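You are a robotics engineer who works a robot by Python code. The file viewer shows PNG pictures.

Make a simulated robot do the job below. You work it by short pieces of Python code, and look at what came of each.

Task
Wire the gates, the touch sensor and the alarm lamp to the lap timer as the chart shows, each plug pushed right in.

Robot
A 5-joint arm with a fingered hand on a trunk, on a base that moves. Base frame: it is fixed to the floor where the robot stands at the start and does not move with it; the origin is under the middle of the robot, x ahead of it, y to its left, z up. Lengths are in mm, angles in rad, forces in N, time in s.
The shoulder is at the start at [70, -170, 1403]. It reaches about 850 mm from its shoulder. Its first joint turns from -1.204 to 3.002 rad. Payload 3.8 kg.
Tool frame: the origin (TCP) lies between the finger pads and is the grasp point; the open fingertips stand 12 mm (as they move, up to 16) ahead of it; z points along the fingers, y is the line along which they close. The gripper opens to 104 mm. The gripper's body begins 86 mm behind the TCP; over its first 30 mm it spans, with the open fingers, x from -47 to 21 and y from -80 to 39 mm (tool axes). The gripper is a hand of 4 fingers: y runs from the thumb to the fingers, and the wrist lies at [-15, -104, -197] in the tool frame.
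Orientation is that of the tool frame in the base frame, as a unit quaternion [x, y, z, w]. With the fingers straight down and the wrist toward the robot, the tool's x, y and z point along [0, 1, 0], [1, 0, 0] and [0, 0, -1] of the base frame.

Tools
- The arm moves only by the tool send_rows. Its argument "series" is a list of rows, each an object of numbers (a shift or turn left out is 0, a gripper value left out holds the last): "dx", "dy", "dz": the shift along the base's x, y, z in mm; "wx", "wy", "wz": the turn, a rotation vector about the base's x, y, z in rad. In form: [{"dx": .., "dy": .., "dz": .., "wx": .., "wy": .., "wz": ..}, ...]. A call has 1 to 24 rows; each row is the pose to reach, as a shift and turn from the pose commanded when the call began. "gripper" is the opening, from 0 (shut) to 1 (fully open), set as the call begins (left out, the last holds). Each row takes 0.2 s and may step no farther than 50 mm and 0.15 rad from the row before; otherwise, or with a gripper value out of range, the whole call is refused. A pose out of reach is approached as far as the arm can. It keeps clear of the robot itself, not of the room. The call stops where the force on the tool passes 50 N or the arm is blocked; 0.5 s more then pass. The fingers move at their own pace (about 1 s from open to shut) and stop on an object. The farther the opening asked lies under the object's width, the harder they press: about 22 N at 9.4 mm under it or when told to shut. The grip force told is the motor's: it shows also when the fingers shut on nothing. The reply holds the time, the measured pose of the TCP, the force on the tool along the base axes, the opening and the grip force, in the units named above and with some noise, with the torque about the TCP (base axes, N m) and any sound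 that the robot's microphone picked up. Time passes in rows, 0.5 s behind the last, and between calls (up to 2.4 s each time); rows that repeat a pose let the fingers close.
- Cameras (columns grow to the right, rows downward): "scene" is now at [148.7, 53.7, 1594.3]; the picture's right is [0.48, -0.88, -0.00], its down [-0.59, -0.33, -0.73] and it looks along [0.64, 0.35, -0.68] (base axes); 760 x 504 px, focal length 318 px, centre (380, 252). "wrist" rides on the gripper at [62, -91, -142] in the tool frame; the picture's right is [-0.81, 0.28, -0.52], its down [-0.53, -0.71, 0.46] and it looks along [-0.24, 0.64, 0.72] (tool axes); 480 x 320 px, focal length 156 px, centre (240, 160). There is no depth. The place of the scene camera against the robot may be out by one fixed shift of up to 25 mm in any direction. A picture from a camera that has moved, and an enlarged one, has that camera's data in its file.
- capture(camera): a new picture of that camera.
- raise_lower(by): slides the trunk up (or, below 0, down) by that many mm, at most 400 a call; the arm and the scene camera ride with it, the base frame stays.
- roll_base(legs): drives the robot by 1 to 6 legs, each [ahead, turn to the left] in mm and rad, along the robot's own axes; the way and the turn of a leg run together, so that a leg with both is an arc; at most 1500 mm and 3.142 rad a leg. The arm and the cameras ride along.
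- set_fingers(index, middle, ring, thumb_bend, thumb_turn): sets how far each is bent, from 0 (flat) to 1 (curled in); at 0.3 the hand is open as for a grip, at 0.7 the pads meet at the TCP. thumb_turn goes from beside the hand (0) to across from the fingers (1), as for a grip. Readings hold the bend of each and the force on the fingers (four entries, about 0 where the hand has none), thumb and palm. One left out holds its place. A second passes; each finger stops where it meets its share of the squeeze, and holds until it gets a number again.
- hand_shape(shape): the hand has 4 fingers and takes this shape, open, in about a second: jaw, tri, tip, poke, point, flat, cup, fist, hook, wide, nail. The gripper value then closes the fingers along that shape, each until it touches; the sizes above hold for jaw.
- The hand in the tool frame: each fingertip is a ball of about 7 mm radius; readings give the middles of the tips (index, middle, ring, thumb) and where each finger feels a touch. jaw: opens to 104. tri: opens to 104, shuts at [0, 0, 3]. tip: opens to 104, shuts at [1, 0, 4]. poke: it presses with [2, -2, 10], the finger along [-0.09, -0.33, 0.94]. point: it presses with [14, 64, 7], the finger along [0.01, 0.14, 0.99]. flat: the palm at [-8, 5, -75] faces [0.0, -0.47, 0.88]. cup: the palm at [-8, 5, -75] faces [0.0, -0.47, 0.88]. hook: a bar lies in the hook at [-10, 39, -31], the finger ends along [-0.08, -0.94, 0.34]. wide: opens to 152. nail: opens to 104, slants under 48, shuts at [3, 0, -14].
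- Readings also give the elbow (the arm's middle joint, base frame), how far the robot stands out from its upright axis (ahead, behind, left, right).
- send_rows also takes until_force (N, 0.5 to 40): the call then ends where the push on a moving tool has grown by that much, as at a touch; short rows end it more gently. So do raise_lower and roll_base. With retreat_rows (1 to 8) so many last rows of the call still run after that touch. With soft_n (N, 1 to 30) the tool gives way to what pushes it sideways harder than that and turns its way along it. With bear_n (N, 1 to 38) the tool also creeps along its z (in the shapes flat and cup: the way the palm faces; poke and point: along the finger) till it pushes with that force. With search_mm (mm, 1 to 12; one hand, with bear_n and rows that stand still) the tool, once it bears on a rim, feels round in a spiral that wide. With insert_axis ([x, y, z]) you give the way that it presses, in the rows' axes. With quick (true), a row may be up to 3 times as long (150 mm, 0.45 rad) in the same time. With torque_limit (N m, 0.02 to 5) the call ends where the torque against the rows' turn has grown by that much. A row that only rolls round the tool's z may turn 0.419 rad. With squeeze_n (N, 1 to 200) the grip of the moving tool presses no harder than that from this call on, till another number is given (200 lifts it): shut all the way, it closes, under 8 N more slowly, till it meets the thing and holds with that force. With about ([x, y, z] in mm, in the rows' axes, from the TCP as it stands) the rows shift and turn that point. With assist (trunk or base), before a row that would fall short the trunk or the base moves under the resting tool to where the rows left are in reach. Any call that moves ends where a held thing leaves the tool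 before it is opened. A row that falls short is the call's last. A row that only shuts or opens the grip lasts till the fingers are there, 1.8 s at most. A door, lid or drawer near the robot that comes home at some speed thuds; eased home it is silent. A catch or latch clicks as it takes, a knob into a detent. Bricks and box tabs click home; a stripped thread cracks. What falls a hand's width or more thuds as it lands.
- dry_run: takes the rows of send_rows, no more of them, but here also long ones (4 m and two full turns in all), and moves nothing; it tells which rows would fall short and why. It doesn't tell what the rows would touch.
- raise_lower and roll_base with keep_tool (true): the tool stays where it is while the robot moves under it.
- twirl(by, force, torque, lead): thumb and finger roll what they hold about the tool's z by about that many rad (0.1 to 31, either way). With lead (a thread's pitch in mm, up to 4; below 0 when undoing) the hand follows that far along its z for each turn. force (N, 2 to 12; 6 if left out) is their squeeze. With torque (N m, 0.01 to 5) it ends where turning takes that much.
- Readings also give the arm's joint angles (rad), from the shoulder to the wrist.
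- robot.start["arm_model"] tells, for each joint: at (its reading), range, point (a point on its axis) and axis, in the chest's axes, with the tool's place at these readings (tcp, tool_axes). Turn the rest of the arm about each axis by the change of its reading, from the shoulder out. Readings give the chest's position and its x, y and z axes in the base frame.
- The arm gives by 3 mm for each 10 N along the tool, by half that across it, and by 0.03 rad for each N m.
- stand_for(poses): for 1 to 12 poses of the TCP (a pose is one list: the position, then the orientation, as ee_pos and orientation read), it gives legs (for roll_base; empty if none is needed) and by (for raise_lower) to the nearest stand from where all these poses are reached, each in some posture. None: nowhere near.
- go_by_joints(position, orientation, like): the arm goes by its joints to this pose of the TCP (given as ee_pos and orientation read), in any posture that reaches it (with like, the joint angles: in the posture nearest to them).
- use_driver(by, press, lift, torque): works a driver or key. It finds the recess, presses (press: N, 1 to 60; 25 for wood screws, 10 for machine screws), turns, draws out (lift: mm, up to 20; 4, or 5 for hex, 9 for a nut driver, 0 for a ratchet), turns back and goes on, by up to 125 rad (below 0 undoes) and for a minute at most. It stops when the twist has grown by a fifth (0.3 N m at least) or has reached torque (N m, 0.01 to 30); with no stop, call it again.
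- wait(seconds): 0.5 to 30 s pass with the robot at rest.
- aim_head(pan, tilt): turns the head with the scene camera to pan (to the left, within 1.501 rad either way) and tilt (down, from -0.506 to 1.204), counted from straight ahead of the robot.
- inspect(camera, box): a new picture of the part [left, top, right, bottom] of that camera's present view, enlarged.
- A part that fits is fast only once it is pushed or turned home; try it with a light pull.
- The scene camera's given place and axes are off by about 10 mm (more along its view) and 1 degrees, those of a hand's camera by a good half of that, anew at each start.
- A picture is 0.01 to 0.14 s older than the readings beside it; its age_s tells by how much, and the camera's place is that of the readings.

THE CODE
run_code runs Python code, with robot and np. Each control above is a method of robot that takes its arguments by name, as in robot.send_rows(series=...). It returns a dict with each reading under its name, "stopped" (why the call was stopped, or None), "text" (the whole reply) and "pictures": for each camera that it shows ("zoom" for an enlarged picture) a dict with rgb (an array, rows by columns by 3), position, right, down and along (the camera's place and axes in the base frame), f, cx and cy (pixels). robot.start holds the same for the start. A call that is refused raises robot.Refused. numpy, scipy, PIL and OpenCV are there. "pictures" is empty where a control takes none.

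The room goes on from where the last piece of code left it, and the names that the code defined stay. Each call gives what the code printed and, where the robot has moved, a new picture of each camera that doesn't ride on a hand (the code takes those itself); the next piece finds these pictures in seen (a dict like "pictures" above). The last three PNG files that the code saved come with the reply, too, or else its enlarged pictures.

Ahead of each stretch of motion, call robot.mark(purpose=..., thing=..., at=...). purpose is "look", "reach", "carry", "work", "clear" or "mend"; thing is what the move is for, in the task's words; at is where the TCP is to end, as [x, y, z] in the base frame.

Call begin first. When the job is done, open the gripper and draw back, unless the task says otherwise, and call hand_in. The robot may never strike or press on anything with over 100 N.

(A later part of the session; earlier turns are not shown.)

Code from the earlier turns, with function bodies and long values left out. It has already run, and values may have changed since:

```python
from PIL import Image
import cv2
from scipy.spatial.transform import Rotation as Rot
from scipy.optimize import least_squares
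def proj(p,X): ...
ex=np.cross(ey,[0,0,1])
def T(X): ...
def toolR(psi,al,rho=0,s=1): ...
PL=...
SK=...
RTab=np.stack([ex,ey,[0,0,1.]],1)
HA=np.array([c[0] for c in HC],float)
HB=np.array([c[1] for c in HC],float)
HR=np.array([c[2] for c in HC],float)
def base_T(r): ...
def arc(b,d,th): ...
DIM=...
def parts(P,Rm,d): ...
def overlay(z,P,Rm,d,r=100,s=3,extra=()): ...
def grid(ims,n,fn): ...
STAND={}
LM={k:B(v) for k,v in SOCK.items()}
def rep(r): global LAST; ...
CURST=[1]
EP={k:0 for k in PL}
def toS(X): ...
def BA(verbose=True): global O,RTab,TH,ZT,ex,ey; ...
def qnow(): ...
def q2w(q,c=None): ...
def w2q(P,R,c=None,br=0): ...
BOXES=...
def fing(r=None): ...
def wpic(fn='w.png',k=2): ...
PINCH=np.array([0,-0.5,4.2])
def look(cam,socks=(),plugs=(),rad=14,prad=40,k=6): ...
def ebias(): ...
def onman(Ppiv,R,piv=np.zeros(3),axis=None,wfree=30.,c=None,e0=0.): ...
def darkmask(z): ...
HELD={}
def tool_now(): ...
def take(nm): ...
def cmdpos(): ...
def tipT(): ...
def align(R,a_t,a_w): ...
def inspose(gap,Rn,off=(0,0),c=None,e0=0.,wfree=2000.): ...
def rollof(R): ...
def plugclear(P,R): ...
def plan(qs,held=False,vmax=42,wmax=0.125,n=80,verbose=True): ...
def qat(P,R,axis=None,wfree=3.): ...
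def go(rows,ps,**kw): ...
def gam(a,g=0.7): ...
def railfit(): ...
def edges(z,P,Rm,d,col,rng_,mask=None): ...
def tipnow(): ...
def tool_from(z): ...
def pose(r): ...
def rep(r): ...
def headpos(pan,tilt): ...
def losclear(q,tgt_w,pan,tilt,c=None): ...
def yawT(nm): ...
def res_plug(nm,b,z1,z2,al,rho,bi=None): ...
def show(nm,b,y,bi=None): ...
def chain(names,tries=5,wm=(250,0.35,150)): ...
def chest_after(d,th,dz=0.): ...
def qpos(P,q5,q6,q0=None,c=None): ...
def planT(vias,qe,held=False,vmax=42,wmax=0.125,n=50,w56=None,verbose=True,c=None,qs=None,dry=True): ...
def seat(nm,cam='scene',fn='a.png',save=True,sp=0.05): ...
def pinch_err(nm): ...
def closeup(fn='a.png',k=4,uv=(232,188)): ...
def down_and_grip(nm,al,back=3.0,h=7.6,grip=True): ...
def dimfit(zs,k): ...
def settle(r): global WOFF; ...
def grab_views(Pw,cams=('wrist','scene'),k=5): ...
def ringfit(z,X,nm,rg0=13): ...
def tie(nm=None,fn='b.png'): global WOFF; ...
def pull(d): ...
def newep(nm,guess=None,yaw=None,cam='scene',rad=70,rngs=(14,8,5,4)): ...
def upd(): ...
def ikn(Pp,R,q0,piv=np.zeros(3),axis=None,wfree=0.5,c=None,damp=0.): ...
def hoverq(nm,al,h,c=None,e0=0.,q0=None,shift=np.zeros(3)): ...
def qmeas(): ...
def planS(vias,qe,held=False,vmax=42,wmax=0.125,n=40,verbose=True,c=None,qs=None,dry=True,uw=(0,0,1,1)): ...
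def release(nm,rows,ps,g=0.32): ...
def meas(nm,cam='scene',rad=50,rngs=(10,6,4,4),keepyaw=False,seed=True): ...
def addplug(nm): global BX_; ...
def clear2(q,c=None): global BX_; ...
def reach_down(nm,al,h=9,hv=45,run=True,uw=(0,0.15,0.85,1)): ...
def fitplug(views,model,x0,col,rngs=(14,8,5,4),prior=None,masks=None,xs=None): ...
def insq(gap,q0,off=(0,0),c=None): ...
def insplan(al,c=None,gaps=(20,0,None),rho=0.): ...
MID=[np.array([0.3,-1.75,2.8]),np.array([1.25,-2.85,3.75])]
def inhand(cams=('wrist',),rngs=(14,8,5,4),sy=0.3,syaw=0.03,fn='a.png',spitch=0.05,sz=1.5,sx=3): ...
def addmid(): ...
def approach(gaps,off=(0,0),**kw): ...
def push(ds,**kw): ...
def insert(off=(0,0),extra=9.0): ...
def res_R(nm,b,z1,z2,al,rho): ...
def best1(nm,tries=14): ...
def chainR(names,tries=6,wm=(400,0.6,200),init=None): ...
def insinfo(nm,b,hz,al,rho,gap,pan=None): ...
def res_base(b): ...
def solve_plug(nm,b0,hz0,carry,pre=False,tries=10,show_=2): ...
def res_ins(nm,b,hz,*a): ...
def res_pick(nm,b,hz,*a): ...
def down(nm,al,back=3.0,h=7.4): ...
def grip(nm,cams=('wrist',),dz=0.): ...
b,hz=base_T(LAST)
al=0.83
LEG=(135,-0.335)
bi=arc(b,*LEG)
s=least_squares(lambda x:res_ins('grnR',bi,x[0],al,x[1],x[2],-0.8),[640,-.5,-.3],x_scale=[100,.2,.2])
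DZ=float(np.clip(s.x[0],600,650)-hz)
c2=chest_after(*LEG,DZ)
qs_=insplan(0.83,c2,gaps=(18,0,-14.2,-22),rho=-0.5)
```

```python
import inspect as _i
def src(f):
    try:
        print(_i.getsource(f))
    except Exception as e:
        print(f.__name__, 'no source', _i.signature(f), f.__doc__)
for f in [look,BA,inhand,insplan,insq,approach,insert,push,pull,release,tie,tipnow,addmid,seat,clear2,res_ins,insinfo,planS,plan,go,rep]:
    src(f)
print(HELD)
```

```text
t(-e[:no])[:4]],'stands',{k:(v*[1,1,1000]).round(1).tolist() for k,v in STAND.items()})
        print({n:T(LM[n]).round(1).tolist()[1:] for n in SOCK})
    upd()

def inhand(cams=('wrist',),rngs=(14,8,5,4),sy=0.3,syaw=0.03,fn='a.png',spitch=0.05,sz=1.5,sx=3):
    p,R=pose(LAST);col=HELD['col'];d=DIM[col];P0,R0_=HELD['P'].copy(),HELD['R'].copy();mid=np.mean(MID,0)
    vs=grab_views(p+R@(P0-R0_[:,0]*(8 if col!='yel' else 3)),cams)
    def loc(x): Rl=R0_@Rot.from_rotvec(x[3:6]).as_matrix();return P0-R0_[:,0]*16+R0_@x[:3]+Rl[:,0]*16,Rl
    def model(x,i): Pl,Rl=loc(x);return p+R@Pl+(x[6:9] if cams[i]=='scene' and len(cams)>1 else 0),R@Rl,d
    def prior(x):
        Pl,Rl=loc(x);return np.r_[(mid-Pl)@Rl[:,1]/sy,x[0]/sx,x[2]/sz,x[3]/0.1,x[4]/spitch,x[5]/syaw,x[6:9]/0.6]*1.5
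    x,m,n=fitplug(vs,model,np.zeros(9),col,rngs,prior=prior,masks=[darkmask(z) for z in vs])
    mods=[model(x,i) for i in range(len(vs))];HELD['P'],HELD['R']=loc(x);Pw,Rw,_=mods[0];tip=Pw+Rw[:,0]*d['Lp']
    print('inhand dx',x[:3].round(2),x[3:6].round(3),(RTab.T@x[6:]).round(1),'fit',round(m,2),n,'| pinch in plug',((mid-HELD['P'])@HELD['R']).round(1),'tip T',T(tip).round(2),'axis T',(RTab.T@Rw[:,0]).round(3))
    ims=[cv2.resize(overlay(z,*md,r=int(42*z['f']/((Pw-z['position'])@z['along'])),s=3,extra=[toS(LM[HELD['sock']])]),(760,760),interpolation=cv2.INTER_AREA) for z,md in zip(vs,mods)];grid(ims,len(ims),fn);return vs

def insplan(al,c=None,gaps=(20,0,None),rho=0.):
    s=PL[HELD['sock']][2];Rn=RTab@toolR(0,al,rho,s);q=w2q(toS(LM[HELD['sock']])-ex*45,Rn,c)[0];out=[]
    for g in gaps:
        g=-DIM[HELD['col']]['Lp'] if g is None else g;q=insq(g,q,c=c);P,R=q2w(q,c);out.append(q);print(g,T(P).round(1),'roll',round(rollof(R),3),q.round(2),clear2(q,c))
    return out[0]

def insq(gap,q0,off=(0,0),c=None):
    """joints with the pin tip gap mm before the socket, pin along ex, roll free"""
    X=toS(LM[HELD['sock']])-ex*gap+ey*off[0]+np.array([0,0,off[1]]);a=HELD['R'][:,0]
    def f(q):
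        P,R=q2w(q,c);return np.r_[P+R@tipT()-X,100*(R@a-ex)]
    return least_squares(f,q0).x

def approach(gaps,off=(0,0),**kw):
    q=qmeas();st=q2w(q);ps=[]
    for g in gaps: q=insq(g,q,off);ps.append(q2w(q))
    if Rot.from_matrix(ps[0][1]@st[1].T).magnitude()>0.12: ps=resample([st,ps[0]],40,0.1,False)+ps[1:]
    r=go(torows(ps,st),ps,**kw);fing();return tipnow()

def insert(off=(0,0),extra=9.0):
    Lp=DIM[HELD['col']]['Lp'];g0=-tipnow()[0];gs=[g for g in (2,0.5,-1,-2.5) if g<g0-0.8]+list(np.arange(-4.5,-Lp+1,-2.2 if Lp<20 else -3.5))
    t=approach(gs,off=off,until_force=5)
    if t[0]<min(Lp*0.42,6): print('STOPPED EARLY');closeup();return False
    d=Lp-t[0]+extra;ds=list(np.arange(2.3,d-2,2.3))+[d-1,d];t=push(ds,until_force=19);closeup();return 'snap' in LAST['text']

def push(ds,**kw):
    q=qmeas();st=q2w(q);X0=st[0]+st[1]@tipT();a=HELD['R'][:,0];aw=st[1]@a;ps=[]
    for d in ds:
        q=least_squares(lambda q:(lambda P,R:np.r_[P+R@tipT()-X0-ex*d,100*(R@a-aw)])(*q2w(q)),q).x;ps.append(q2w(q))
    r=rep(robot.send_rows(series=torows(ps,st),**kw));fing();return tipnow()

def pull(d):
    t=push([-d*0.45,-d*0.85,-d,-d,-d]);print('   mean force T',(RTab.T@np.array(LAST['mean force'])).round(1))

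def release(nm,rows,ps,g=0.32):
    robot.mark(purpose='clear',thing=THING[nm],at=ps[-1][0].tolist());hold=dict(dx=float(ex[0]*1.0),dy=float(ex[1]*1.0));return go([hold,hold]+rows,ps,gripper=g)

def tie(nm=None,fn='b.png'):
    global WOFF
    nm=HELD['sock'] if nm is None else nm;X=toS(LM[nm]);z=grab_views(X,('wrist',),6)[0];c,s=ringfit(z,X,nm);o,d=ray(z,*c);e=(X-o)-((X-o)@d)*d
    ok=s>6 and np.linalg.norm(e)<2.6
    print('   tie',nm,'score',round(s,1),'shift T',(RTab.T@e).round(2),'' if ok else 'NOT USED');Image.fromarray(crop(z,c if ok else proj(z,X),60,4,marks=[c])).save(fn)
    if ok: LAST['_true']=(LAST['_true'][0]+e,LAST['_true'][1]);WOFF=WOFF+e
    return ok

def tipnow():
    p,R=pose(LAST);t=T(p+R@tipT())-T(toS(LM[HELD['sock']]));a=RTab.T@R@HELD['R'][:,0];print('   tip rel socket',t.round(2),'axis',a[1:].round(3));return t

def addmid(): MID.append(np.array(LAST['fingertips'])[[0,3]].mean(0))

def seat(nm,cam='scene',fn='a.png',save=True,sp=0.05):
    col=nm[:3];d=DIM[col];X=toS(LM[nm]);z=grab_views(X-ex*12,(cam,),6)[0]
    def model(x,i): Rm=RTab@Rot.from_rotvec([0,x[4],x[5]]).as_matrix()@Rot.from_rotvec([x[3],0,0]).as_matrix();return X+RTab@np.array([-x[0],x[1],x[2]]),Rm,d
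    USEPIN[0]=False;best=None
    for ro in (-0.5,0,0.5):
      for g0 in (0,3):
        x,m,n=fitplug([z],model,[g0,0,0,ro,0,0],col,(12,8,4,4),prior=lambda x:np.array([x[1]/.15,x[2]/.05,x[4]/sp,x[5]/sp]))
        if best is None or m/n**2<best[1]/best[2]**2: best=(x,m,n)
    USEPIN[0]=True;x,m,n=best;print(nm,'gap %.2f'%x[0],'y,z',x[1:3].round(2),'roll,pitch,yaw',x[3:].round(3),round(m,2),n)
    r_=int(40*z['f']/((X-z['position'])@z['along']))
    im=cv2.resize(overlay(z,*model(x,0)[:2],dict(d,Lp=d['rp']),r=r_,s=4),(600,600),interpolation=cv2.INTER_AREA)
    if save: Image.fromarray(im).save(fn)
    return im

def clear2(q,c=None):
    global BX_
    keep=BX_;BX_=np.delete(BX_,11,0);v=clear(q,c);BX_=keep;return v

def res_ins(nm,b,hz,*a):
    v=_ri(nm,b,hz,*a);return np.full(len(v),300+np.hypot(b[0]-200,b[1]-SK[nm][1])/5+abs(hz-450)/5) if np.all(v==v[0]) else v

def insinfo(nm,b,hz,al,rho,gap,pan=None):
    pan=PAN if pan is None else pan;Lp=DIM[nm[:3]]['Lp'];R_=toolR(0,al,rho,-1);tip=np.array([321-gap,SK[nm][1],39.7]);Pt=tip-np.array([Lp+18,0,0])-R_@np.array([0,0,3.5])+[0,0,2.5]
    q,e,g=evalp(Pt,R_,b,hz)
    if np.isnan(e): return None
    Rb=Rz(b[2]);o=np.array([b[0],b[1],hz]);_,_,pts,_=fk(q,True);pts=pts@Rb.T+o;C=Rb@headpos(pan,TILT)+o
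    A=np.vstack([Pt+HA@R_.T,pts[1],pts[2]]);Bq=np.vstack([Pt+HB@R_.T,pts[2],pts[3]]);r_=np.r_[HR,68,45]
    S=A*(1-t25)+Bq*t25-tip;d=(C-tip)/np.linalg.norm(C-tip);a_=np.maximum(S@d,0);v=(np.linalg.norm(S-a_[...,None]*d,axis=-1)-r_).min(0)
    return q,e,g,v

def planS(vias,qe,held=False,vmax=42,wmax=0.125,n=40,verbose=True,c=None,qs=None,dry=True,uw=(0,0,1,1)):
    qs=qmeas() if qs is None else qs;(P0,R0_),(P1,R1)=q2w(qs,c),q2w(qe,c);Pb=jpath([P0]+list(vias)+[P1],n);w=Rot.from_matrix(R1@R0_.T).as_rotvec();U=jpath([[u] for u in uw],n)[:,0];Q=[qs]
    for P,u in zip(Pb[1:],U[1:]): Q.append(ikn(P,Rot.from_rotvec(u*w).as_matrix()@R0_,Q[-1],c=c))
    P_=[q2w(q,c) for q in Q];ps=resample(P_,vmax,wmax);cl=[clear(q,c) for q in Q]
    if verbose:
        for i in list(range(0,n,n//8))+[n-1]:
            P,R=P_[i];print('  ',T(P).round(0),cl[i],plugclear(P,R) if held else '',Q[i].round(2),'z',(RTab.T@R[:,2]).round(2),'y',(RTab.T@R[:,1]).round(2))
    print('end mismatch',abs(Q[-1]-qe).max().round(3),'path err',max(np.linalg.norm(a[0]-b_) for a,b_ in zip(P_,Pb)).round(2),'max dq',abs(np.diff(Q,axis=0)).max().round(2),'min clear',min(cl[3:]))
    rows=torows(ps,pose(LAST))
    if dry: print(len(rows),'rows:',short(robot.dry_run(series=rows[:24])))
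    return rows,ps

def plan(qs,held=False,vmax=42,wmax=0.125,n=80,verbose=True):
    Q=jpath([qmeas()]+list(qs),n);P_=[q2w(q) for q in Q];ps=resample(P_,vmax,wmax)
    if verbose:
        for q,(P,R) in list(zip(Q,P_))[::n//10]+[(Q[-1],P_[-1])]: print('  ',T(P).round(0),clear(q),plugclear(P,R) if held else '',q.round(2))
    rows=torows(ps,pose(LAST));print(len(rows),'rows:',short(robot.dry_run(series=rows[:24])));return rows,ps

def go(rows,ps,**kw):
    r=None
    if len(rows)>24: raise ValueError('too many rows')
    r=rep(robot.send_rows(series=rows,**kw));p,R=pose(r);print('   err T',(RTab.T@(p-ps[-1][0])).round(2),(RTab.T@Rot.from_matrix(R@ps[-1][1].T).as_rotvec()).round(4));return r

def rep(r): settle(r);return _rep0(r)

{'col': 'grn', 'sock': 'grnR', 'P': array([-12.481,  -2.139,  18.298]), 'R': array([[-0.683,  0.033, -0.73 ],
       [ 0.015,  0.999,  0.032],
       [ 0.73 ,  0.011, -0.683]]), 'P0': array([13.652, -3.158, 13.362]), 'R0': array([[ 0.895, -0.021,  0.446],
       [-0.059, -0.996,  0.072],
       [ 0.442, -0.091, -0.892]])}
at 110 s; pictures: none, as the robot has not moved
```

```python
r=robot.capture(camera='scene');z=r['pictures']['scene'];Image.fromarray(z['rgb']).resize((1520,1008)).save('a.png')
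r=robot.capture(camera='wrist');z=r['pictures']['wrist'];Image.fromarray(z['rgb']).resize((1440,960)).save('b.png')
print(LAST['text'])
```

```text
t: 109.5
ee_pos: [590.4, 136.4, 918.9]
orientation: [0.675, 0.619, -0.301, 0.265]
wrist_force: [-0.3, -0.7, 0.4]
wrist_torque: [0.01, -0.02, -0.01]
width: 8.3
grip_force: 10.3
shape: tip
bend: [0.68, 1.0, 1.0, 0.65, 1.0]
finger forces: [9.5, 0.0, 0.1, 0.1, 9.5, 0.1]
fingertips: [[1.2, 8.9, 4.3], [-9.1, -1.3, -58.6], [-24.6, -4.4, -65.7], [-4.4, -14.6, 2.9]]
touch: [[-0.4, 5.3, 3.6], -, -, [-2.1, -9.4, 3.5]]
joint angles: [-0.819, 0.668, 0.0, 1.838, 0.0, -1.819, 1.532]
elbow: [497.6, 60.9, 1245.1]
trunk travel left (down, up): [-901.0, 39.0]
robot x, y, heading: [134.9, 216.2, 1.442]
stands out: [272.0, 272.0, 309.0, 501.0]
chest position: [136.3, 214.8, 1448.5]
chest axes: [[0.1377, 0.9905, 0.0016], [-0.9905, 0.1377, 0.0002], [0.0, -0.0016, 1.0]]
head pan, tilt: [-1.148, 0.799]
at 110 s; pictures: a.png, b.png
```

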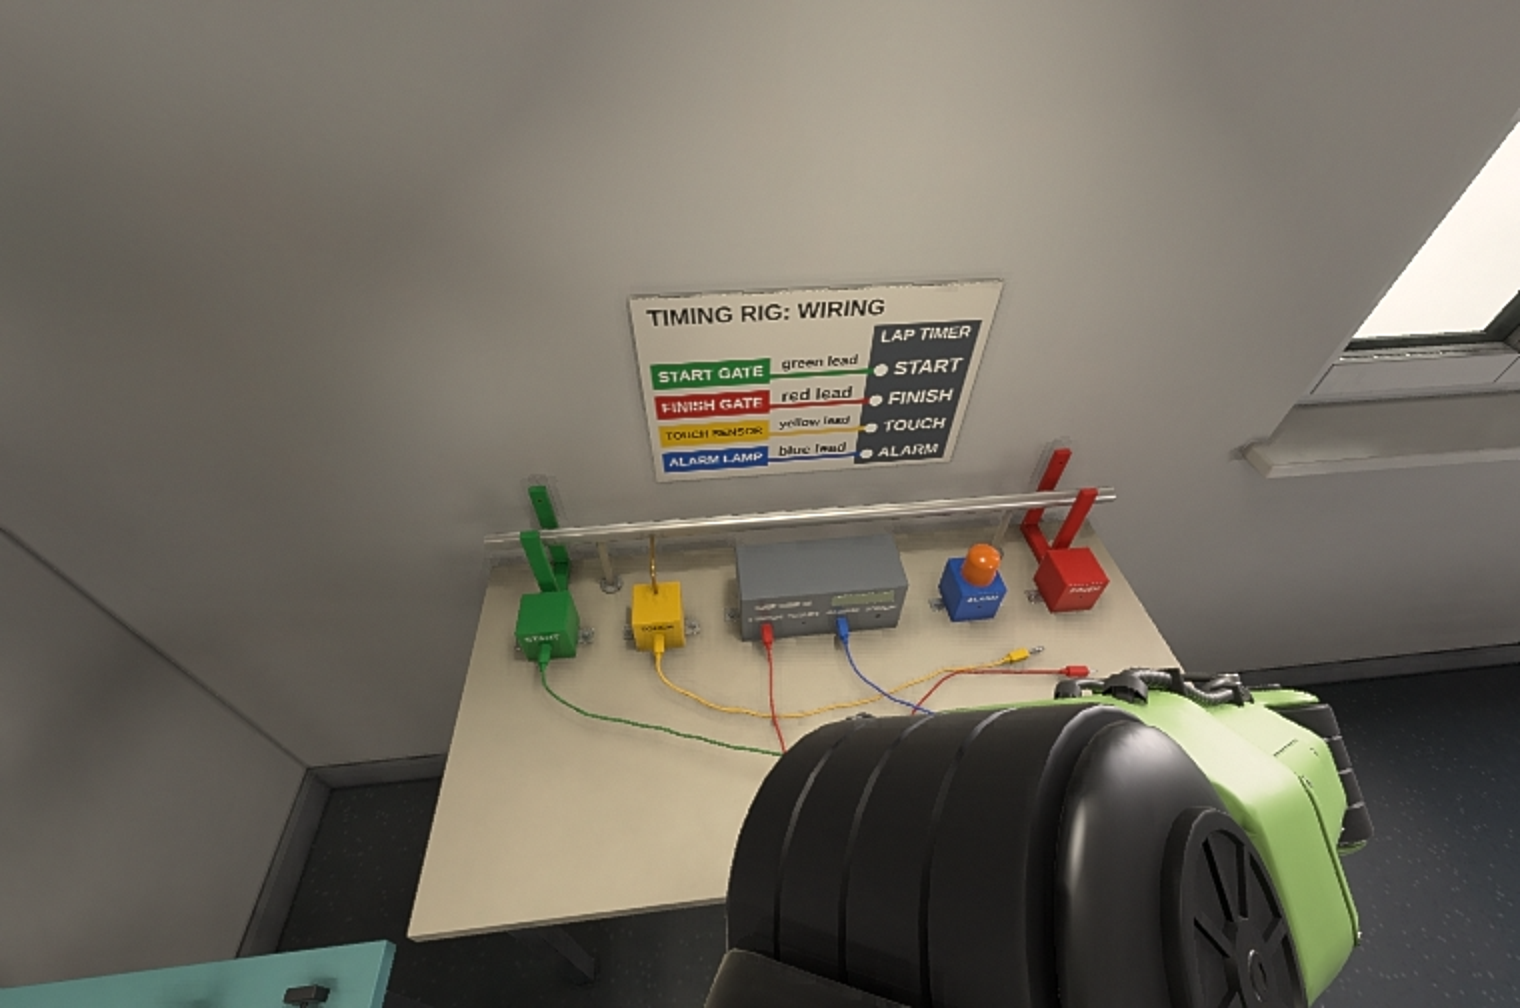

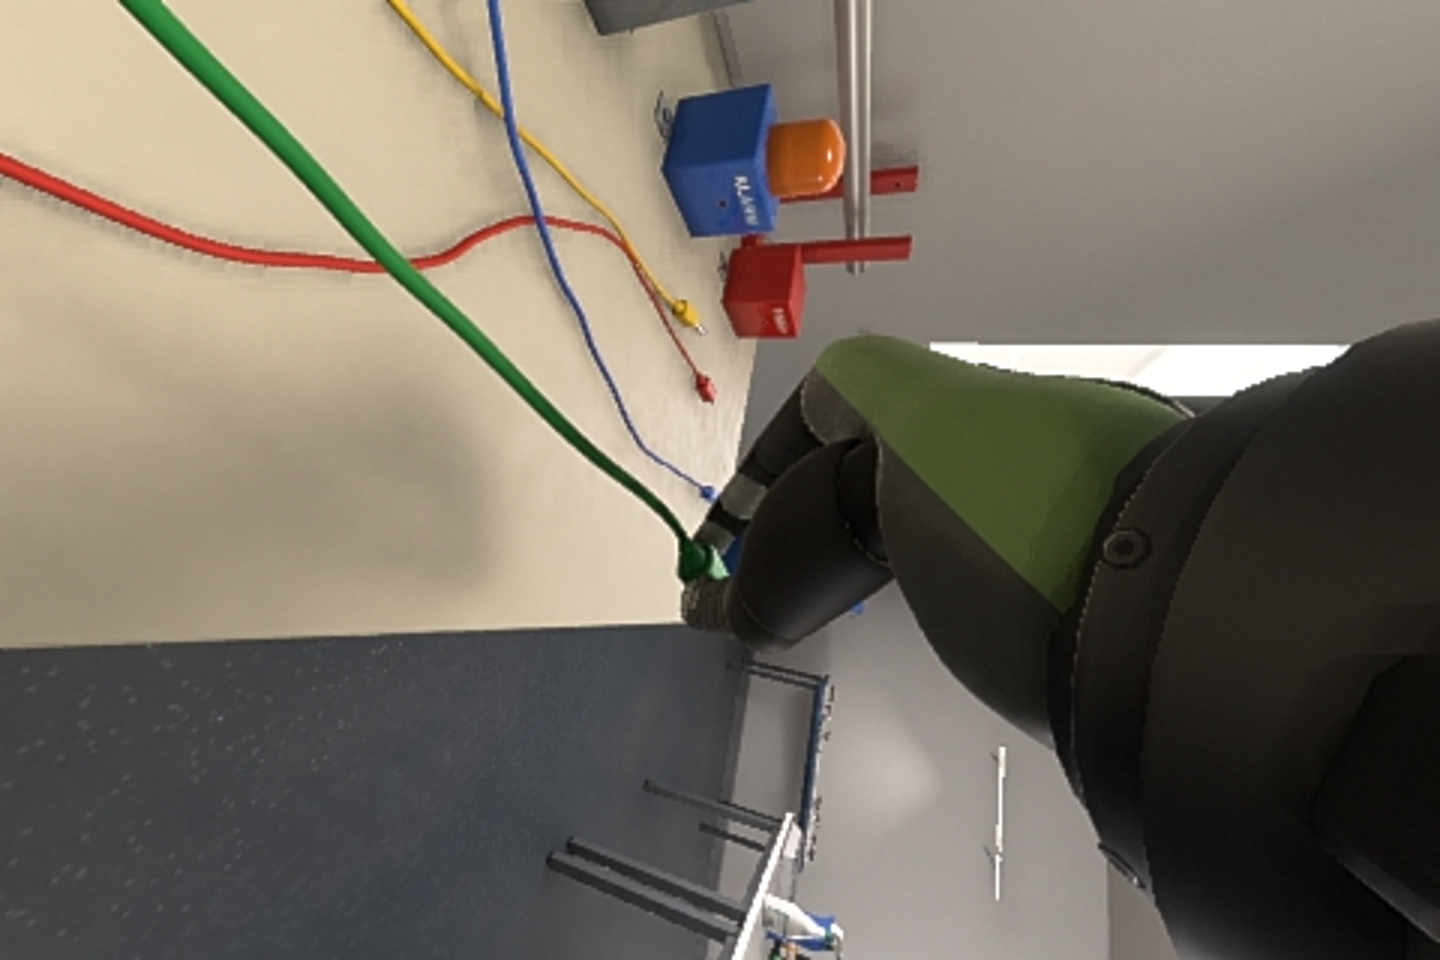

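```python
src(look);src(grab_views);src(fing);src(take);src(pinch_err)
print(MID,PINCH,PL,SK,EP)
print(BOXES);print(np.c_[HA,HB,HR])
z=robot.inspect(camera='wrist',box=[200,150,280,215])['pictures']['zoom'];Image.fromarray(z['rgb']).save('a.png');print(z['rgb'].shape)
```

```text
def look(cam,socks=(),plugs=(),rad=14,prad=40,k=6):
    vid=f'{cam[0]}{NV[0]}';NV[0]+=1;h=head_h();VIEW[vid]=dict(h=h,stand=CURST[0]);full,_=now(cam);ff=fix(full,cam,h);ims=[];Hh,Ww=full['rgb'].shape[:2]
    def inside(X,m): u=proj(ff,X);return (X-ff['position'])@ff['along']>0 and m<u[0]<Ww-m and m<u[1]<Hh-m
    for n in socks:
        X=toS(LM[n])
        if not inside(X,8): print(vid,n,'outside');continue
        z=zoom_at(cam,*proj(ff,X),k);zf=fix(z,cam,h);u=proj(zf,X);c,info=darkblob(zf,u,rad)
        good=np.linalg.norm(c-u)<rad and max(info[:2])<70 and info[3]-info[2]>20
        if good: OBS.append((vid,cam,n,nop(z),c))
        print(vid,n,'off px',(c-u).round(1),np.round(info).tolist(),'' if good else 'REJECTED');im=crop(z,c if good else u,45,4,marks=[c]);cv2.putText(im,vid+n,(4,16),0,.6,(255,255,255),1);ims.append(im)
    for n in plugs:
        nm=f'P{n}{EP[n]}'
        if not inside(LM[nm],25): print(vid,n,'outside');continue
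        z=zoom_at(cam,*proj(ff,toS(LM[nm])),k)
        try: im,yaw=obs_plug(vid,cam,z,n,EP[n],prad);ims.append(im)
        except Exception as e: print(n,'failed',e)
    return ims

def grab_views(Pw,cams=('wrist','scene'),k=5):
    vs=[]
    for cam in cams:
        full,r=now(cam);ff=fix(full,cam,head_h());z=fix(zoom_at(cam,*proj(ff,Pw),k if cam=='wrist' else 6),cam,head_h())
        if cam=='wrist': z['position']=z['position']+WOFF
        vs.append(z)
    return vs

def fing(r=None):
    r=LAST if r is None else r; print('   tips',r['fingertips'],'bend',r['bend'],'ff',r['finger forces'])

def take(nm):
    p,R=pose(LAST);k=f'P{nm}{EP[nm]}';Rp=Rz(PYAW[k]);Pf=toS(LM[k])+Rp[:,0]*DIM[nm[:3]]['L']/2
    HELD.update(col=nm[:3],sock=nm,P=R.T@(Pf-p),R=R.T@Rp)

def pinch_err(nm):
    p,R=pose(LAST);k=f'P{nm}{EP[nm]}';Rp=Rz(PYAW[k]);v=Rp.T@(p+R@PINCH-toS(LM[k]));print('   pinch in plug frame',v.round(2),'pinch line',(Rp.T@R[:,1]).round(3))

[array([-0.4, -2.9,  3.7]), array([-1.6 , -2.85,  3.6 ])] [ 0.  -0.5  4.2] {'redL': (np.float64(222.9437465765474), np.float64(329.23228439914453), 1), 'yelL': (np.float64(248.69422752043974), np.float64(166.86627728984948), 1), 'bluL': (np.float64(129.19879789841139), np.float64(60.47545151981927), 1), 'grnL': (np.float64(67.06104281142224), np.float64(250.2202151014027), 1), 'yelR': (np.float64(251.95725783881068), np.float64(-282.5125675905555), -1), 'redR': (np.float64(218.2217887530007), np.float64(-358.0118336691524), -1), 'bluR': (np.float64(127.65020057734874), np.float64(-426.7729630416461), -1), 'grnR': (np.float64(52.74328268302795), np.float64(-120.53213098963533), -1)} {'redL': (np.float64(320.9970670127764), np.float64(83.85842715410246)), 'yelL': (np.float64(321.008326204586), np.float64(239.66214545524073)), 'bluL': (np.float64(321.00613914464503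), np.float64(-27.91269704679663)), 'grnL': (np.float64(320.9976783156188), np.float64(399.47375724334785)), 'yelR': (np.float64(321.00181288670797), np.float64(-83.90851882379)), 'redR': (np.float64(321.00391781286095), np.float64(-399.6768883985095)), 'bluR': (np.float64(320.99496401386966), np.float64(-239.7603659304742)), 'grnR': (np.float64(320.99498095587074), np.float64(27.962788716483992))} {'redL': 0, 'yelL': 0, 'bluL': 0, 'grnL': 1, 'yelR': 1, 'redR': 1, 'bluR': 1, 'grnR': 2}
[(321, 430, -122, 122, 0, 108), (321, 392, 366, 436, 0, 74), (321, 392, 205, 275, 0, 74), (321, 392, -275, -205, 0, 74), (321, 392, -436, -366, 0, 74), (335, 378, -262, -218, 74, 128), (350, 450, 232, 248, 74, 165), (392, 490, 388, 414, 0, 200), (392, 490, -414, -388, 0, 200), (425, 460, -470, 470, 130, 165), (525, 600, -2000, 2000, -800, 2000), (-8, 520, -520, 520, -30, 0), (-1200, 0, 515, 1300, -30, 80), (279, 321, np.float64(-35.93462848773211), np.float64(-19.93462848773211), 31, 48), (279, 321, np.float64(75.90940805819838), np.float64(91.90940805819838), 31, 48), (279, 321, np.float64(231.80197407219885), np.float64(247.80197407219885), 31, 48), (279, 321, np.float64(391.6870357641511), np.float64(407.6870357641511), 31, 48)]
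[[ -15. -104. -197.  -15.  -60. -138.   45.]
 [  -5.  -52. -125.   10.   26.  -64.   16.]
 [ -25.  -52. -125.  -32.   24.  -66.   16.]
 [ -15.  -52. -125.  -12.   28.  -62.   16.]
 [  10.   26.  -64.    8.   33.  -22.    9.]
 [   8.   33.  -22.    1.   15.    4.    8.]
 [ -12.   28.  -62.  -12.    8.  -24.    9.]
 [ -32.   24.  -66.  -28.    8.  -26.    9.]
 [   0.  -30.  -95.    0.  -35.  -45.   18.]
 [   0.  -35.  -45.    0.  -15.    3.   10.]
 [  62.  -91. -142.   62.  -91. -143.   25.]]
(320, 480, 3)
at 110 s; pictures: a.png
```

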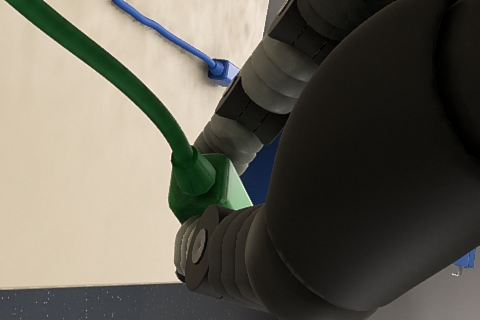

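```python
ims=look('scene',['grnR','yelR','bluR','redR'],['yelR','redR']);BA(False);print(STAND[5]);grid(ims,3,'b.png')
H0={k:(v.copy() if hasattr(v,'copy') else v) for k,v in HELD.items()}
vs=inhand(('wrist',),sy=0.5,syaw=0.15,spitch=0.15)
print(HELD)
```

```text
s22 grnR off px [-0.5 -0.6] [8.0, 4.0, 49.0, 90.0] 
s22 yelR off px [-0.5 -0.7] [14.0, 8.0, 53.0, 92.0] 
s22 bluR off px [-0.6 -0.6] [12.0, 7.0, 56.0, 117.0] 
s22 redR off px [-0.6 -0.7] [8.0, 4.0, 59.0, 142.0] 
s22 PyelR1 [ 252.6 -282.3    6.2] yaw -1.372 0.26 106
s22 PredR1 [ 219.  -357.9    6.2] yaw -1.671 0.24 89
[0.085 0.339 0.   ]
inhand dx [ 0.57 -0.55  1.  ] [-0.006  0.084 -0.03 ] [0. 0. 0.] fit 0.46 11 | pinch in plug [-19.2  -0.1   0.3] tip T [  19.49 -161.39  112.22] axis T [-0.492 -0.867 -0.076]
{'col': 'grn', 'sock': 'grnR', 'P': array([-12.618,  -3.172,  18.888]), 'R': array([[-0.62 ,  0.019, -0.784],
       [-0.018,  0.999,  0.038],
       [ 0.784,  0.037, -0.619]]), 'P0': array([13.652, -3.158, 13.362]), 'R0': array([[ 0.895, -0.021,  0.446],
       [-0.059, -0.996,  0.072],
       [ 0.442, -0.091, -0.892]])}
at 110 s; pictures: b.png, a.png
```

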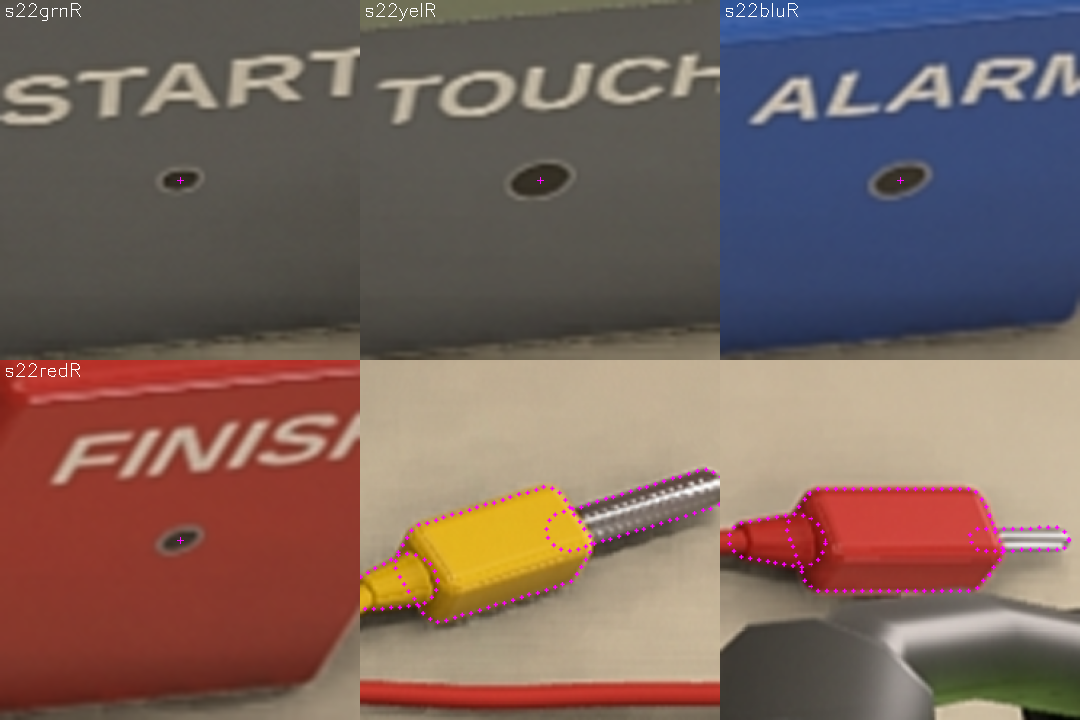

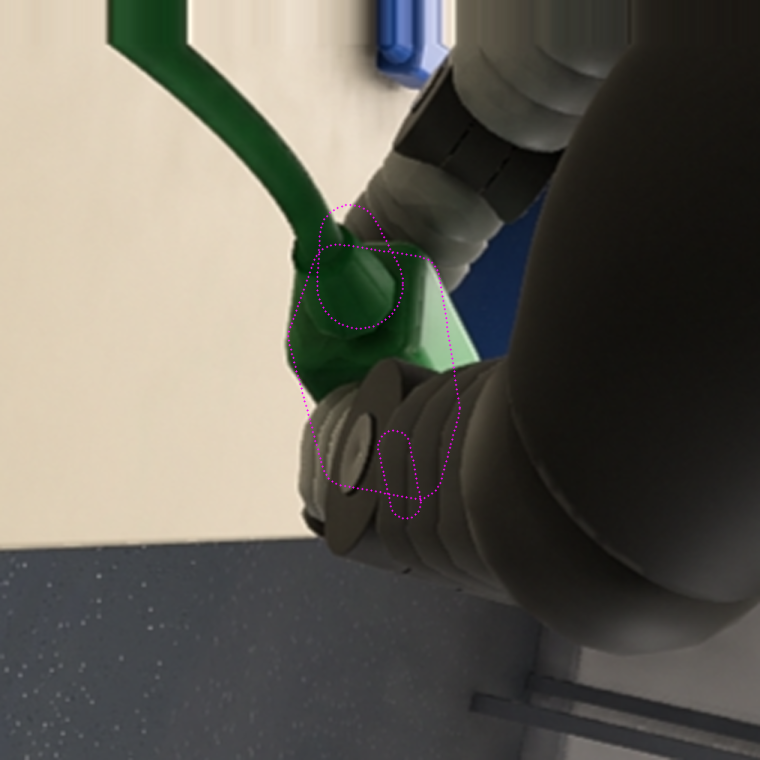

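```python
print(DIM);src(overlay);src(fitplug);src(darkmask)
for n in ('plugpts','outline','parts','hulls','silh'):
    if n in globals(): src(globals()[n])
p,R=pose(LAST);z=grab_views(p+R@(HELD['P']-HELD['R'][:,0]*26),('wrist',),6)[0];zW=z
im=(255*(z['rgb']/255.)**0.6).astype(np.uint8);u=proj(z,p+R@(HELD['P']-HELD['R'][:,0]*26));print(u,z['f'],z['cx'],z['cy'],im.shape)
x0,y0=int(u[0]-80),int(u[1]-80);c=cv2.resize(im[y0:y0+160,x0:x0+160],None,fx=6,fy=6,interpolation=cv2.INTER_CUBIC);print(x0,y0);Image.fromarray(c).save('a.png')
```

```text
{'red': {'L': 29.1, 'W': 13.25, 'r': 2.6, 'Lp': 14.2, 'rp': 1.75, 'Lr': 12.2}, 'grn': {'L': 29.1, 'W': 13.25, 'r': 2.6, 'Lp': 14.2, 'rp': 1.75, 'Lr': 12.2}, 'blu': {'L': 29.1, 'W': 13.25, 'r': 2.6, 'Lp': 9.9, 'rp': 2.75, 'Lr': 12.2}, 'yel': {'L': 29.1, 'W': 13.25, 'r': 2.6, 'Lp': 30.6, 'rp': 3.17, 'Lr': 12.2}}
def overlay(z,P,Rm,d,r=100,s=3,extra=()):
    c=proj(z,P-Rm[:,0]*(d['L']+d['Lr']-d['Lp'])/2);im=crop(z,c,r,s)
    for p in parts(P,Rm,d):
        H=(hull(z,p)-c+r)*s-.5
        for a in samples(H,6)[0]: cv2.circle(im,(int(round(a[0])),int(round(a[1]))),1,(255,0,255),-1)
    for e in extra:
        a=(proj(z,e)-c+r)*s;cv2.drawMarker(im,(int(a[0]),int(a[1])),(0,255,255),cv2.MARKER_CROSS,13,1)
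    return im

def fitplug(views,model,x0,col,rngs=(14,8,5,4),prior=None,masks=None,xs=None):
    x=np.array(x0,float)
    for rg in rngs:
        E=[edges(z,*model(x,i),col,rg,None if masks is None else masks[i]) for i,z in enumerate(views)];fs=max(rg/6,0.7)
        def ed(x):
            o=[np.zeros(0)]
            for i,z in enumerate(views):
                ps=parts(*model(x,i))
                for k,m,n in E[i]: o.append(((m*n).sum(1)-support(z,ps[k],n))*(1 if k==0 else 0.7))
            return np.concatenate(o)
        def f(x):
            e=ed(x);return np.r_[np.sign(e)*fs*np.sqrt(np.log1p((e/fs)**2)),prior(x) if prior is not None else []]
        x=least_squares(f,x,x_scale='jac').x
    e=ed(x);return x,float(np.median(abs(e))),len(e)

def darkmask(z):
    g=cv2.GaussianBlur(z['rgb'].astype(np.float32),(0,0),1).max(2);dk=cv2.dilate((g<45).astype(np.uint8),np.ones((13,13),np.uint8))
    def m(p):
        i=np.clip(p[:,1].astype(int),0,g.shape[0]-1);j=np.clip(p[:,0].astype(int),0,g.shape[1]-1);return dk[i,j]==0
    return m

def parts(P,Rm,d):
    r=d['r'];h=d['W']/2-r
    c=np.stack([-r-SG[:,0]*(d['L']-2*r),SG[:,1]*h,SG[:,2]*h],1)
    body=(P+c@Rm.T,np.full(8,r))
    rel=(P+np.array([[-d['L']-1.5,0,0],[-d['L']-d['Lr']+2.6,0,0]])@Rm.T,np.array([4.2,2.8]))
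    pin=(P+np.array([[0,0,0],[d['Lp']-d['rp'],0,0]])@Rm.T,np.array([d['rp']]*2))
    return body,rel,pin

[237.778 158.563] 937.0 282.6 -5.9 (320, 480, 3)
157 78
at 110 s; pictures: a.png
```

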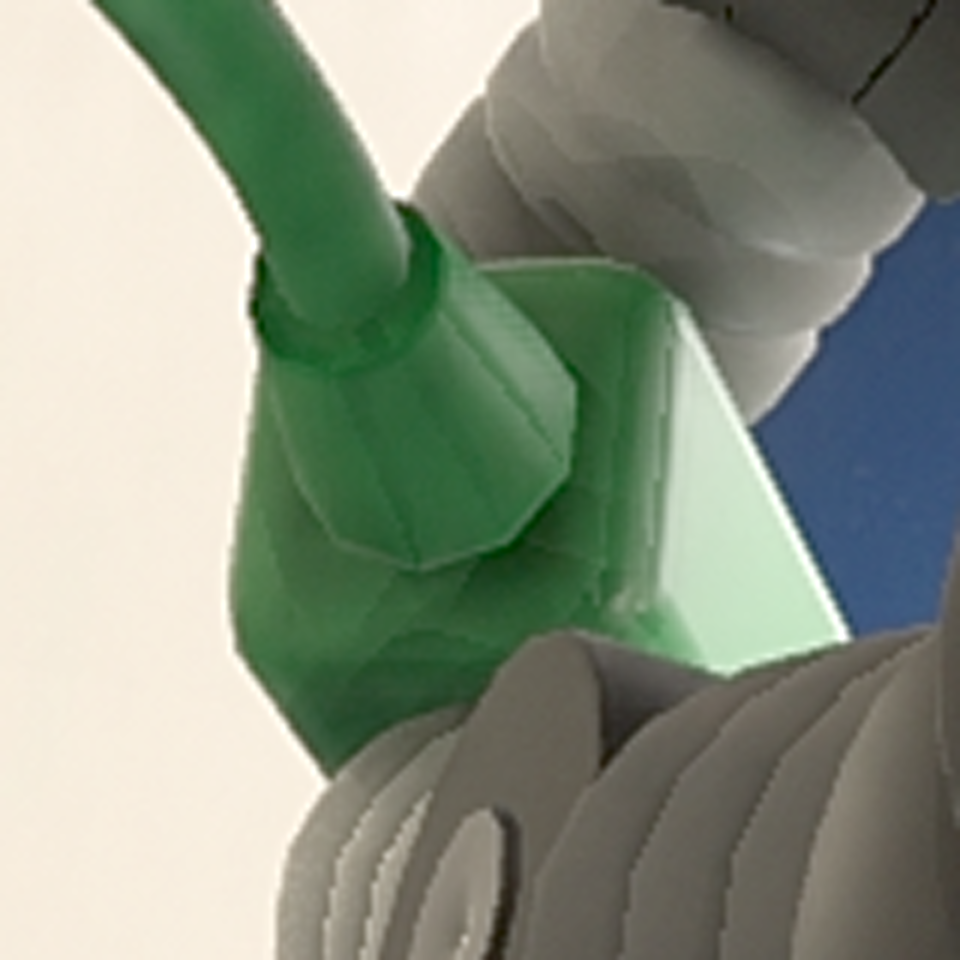

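```python
def manfit(z,x0,y0,lines,pts,s=6,fn='a.png',w=1.0):
    """lines: body silhouette segments ((u,v),(u,v)) in the crop; pts: (x along plug,(u,v),sigma)"""
    p,R=pose(LAST);d=DIM[HELD['col']];P0,R0_=HELD['P'].copy(),HELD['R'].copy();mid=MID[-1];cv=lambda a:(np.array(a,float)+.5)/s+[x0,y0]
    cen=np.mean([cv(a) for l in lines for a in l],0);E=[]
    for a,b_ in lines:
        a,b_=cv(a),cv(b_);n=np.array([b_[1]-a[1],a[0]-b_[0]]);n/=np.linalg.norm(n)
        if n@(a-cen)<0: n=-n
        E.append((a,b_,n))
    def loc(x): Rl=R0_@Rot.from_rotvec(x[3:6]).as_matrix();return P0-R0_[:,0]*19+R0_@x[:3]+Rl[:,0]*19,Rl
    def f(x,full=False):
        Pl,Rl=loc(x);Pw,Rw=p+R@Pl,R@Rl;body=parts(Pw,Rw,d)[0];o=[]
        U=np.array([proj(z,c) for c in body[0]]);rr=np.array([z['f']*2.6/((c-z['position'])@z['along']) for c in body[0]])
        for a,b_,n in E:
            v=U@n+rr;i=np.argsort(-v)[:2];t=np.array([-n[1],n[0]]);t0=U[i]@t
            for m in (a,b_): o.append((m@n-(v[i[0]]+(v[i[1]]-v[i[0]])*((m@t-t0[0])/(t0[1]-t0[0]))))/0.5)
        for xa,uv,sg in pts: o+=list((proj(z,Pw+Rw[:,0]*xa)-cv(uv))/sg)
        o+=[(mid-Pl)@Rl[:,1]/0.6,x[0]/2*w,x[2]/2*w];return np.array(o)
    best=min((least_squares(f,[0,0,0,0,a,b_]) for a in (0,-0.15) for b_ in (0,0.1)),key=lambda s_:s_.cost);x=best.x;sd=np.sqrt(np.diag(np.linalg.inv(best.jac.T@best.jac)))
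    print('x',x.round(3),'sd',sd.round(3),'res',f(x).round(1));HELD['P'],HELD['R']=loc(x);print('axis in tool',HELD['R'][:,0].round(3),'pinch in plug',((mid-HELD['P'])@HELD['R']).round(1),'axis T',(RTab.T@R@HELD['R'][:,0]).round(3))
    Image.fromarray(overlay(z,p+R@HELD['P'],R@HELD['R'],d,r=130,s=4)).save(fn)
manfit(zW,157,78,[((700,333),(845,625)),((490,263),(600,260)),((252,400),(233,570)),((250,672),(325,772))],[(-41.3,(347,283),1.0),(-29.1,(432,420),1.5)])
```

```text
x [-7.089 -2.743  1.844 -0.135 -0.058  0.246] sd [0.627 0.416 0.221 0.018 0.008 0.01 ] res [ 1.1  0.9 -0.3  0.6  0.1 -0.7  1.3  2.  -1.  -0.1  1.1  2.7  1.7 -3.5  0.9]
axis in tool [-0.628  0.23   0.744] pinch in plug [-11.3   1.   -1.2] axis T [-0.262 -0.964 -0.047]
at 110 s; pictures: a.png
```

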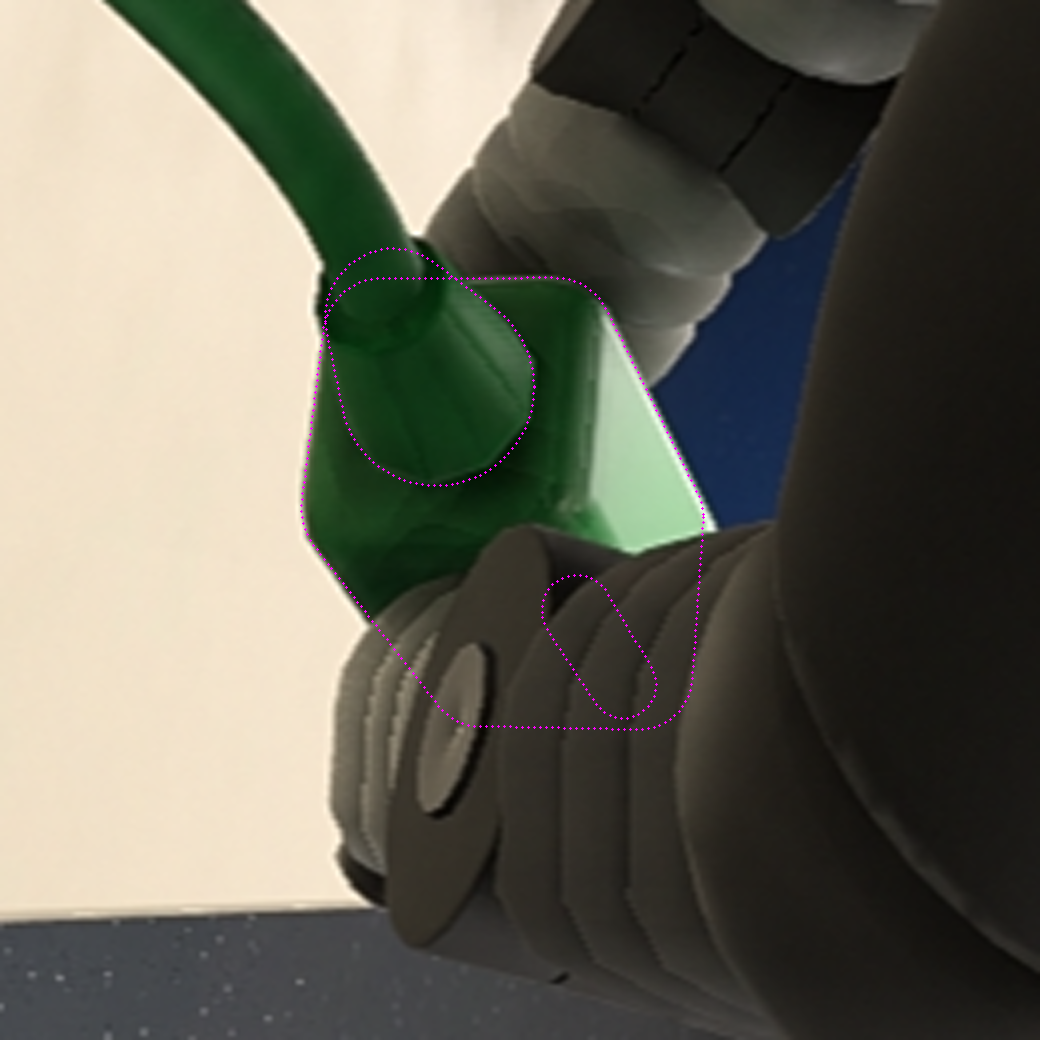

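```python
H1={k:(v.copy() if hasattr(v,'copy') else v) for k,v in HELD.items()}
def setyaw(yw,pitch=0.,pin=17):
    a=np.array([-0.66,0,0.75]);a=Rot.from_rotvec([0,pitch,0]).as_matrix()@a;a/=np.linalg.norm(a);a=a*np.cos(yw)+np.array([0,np.sin(yw),0]);y=np.array([0,1.,0]);y-=a*(a@y);y/=np.linalg.norm(y)
    HELD['R']=np.stack([a,y,np.cross(a,y)],1);HELD['P']=MID[-1]+a*pin
def insrow(c,rho=-0.3,gaps=(18,-14.2,-21)):
    Rn=RTab@toolR(0,0.83,rho,-1);q=w2q(toS(LM[HELD['sock']])-ex*45,Rn,c)[0];o=[]
    for g in gaps:
        q=insq(g,q,c=c);P,R=q2w(q,c);e=np.linalg.norm(R@HELD['R'][:,0]-ex);o.append((round(rollof(R),2),clear2(q,c),round(e,3)))
    return o,q.round(2)
for yw in (0.0,0.12,0.22):
    setyaw(yw);print('yaw',yw)
    for d,th,dz in ((0,0,0),(0,0,-40),(0,0,-80),(0,-0.1,0),(0,-0.1,-40),(0,-0.1,-80)):
        print('  ',d,th,dz,*insrow(chest_after(d,th,dz)))
```

```text
yaw 0.0
   0 0 0 [(-0.68, (15.3, 7, 13), np.float64(0.012)), (-0.37, (1.7, 4, 13), np.float64(0.0)), (-0.3, (1.3, 4, 13), np.float64(0.0))] [-0.47  0.77  1.07  0.07 -0.36]
   0 0 -40 [(-0.71, (14.4, 7, 13), np.float64(0.0)), (-0.49, (2.4, 4, 13), np.float64(0.0)), (-0.45, (1.3, 4, 13), np.float64(0.0))] [-0.59  0.88  1.34 -0.24 -0.31]
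   0 0 -80 [(-0.68, (15.5, 7, 13), np.float64(0.0)), (-0.56, (3.2, 4, 13), np.float64(0.0)), (-0.53, (1.4, 4, 13), np.float64(0.0))] [-0.71  1.03  1.52 -0.41 -0.19]
   0 -0.1 0 [(-0.15, (20.9, 5, 13), np.float64(0.0)), (0.04, (1.4, 4, 13), np.float64(0.05)), (0.03, (0.5, 4, 13), np.float64(0.064))] [-0.31  0.68  0.84  0.47 -0.33]
   0 -0.1 -40 [(-0.37, (21.5, 5, 13), np.float64(0.0)), (-0.14, (1.8, 4, 13), np.float64(0.0)), (-0.07, (1.5, 9, 0), np.float64(0.0))] [-0.48  0.82  1.15  0.24 -0.23]
   0 -0.1 -80 [(-0.47, (22.0, 5, 13), np.float64(0.0)), (-0.32, (1.5, 4, 13), np.float64(0.0)), (-0.29, (1.3, 4, 13), np.float64(0.0))] [-0.61  0.97  1.45 -0.15 -0.2 ]
yaw 0.12
   0 0 0 [(-0.63, (17.8, 7, 13), np.float64(0.092)), (-0.58, (-0.5, 4, 13), np.float64(0.053)), (-0.57, (-2.7, 4, 13), np.float64(0.044))] [-0.4   0.73  1.19 -0.38 -0.53]
   0 0 -40 [(-0.72, (13.8, 7, 13), np.float64(0.075)), (-0.69, (0.6, 4, 13), np.float64(0.038)), (-0.68, (-3.5, 3, 13), np.float64(0.03))] [-0.47  0.8   1.38 -0.61 -0.51]
   0 0 -80 [(-0.8, (10.6, 7, 13), np.float64(0.048)), (-0.77, (-4.2, 6, 13), np.float64(0.013)), (-0.76, (-8.5, 3, 13), np.float64(0.005))] [-0.53  0.88  1.54 -0.78 -0.48]
   0 -0.1 0 [(-0.44, (19.0, 5, 13), np.float64(0.052)), (-0.37, (-1.8, 4, 13), np.float64(0.008)), (-0.26, (-2.5, 4, 13), np.float64(0.0))] [-0.35  0.69  1.1  -0.03 -0.44]
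   0 -0.1 -40 [(-0.57, (19.3, 7, 13), np.float64(0.047)), (-0.52, (-1.3, 4, 13), np.float64(0.006)), (-0.58, (-3.0, 4, 13), np.float64(0.0))] [-0.37  0.73  1.37 -0.53 -0.62]
   0 -0.1 -80 [(-0.66, (15.5, 7, 13), np.float64(0.03)), (-0.51, (-1.4, 4, 13), np.float64(0.0)), (-0.45, (-3.3, 4, 13), np.float64(0.0))] [-0.53  0.89  1.53 -0.48 -0.34]
yaw 0.22
   0 0 0 [(-0.57, (16.4, 5, 13), np.float64(0.153)), (-0.53, (-4.5, 4, 13), np.float64(0.114)), (-0.52, (-7.1, 4, 13), np.float64(0.106))] [-0.4   0.74  1.2  -0.39 -0.42]
   0 0 -40 [(-0.66, (16.9, 5, 13), np.float64(0.135)), (-0.63, (-4.5, 4, 13), np.float64(0.098)), (-0.62, (-7.4, 4, 13), np.float64(0.091))] [-0.47  0.81  1.39 -0.62 -0.4 ]
   0 0 -80 [(-0.73, (13.4, 7, 13), np.float64(0.107)), (-0.7, (-3.9, 4, 13), np.float64(0.072)), (-0.69, (-7.0, 4, 13), np.float64(0.065))] [-0.53  0.89  1.54 -0.79 -0.37]
   0 -0.1 0 [(-0.39, (15.7, 5, 13), np.float64(0.115)), (-0.32, (-3.8, 4, 13), np.float64(0.071)), (-0.31, (-4.5, 4, 13), np.float64(0.061))] [-0.33  0.69  1.15 -0.18 -0.42]
   0 -0.1 -40 [(-0.51, (16.0, 5, 13), np.float64(0.108)), (-0.46, (-4.5, 4, 13), np.float64(0.068)), (-0.45, (-6.9, 4, 13), np.float64(0.059))] [-0.4   0.76  1.37 -0.47 -0.44]
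   0 -0.1 -80 [(-0.59, (16.5, 5, 13), np.float64(0.09)), (-0.56, (-4.5, 4, 13), np.float64(0.052)), (-0.55, (-7.1, 4, 13), np.float64(0.044))] [-0.45  0.84  1.54 -0.67 -0.43]
at 110 s; pictures: none, as the robot has not moved
```

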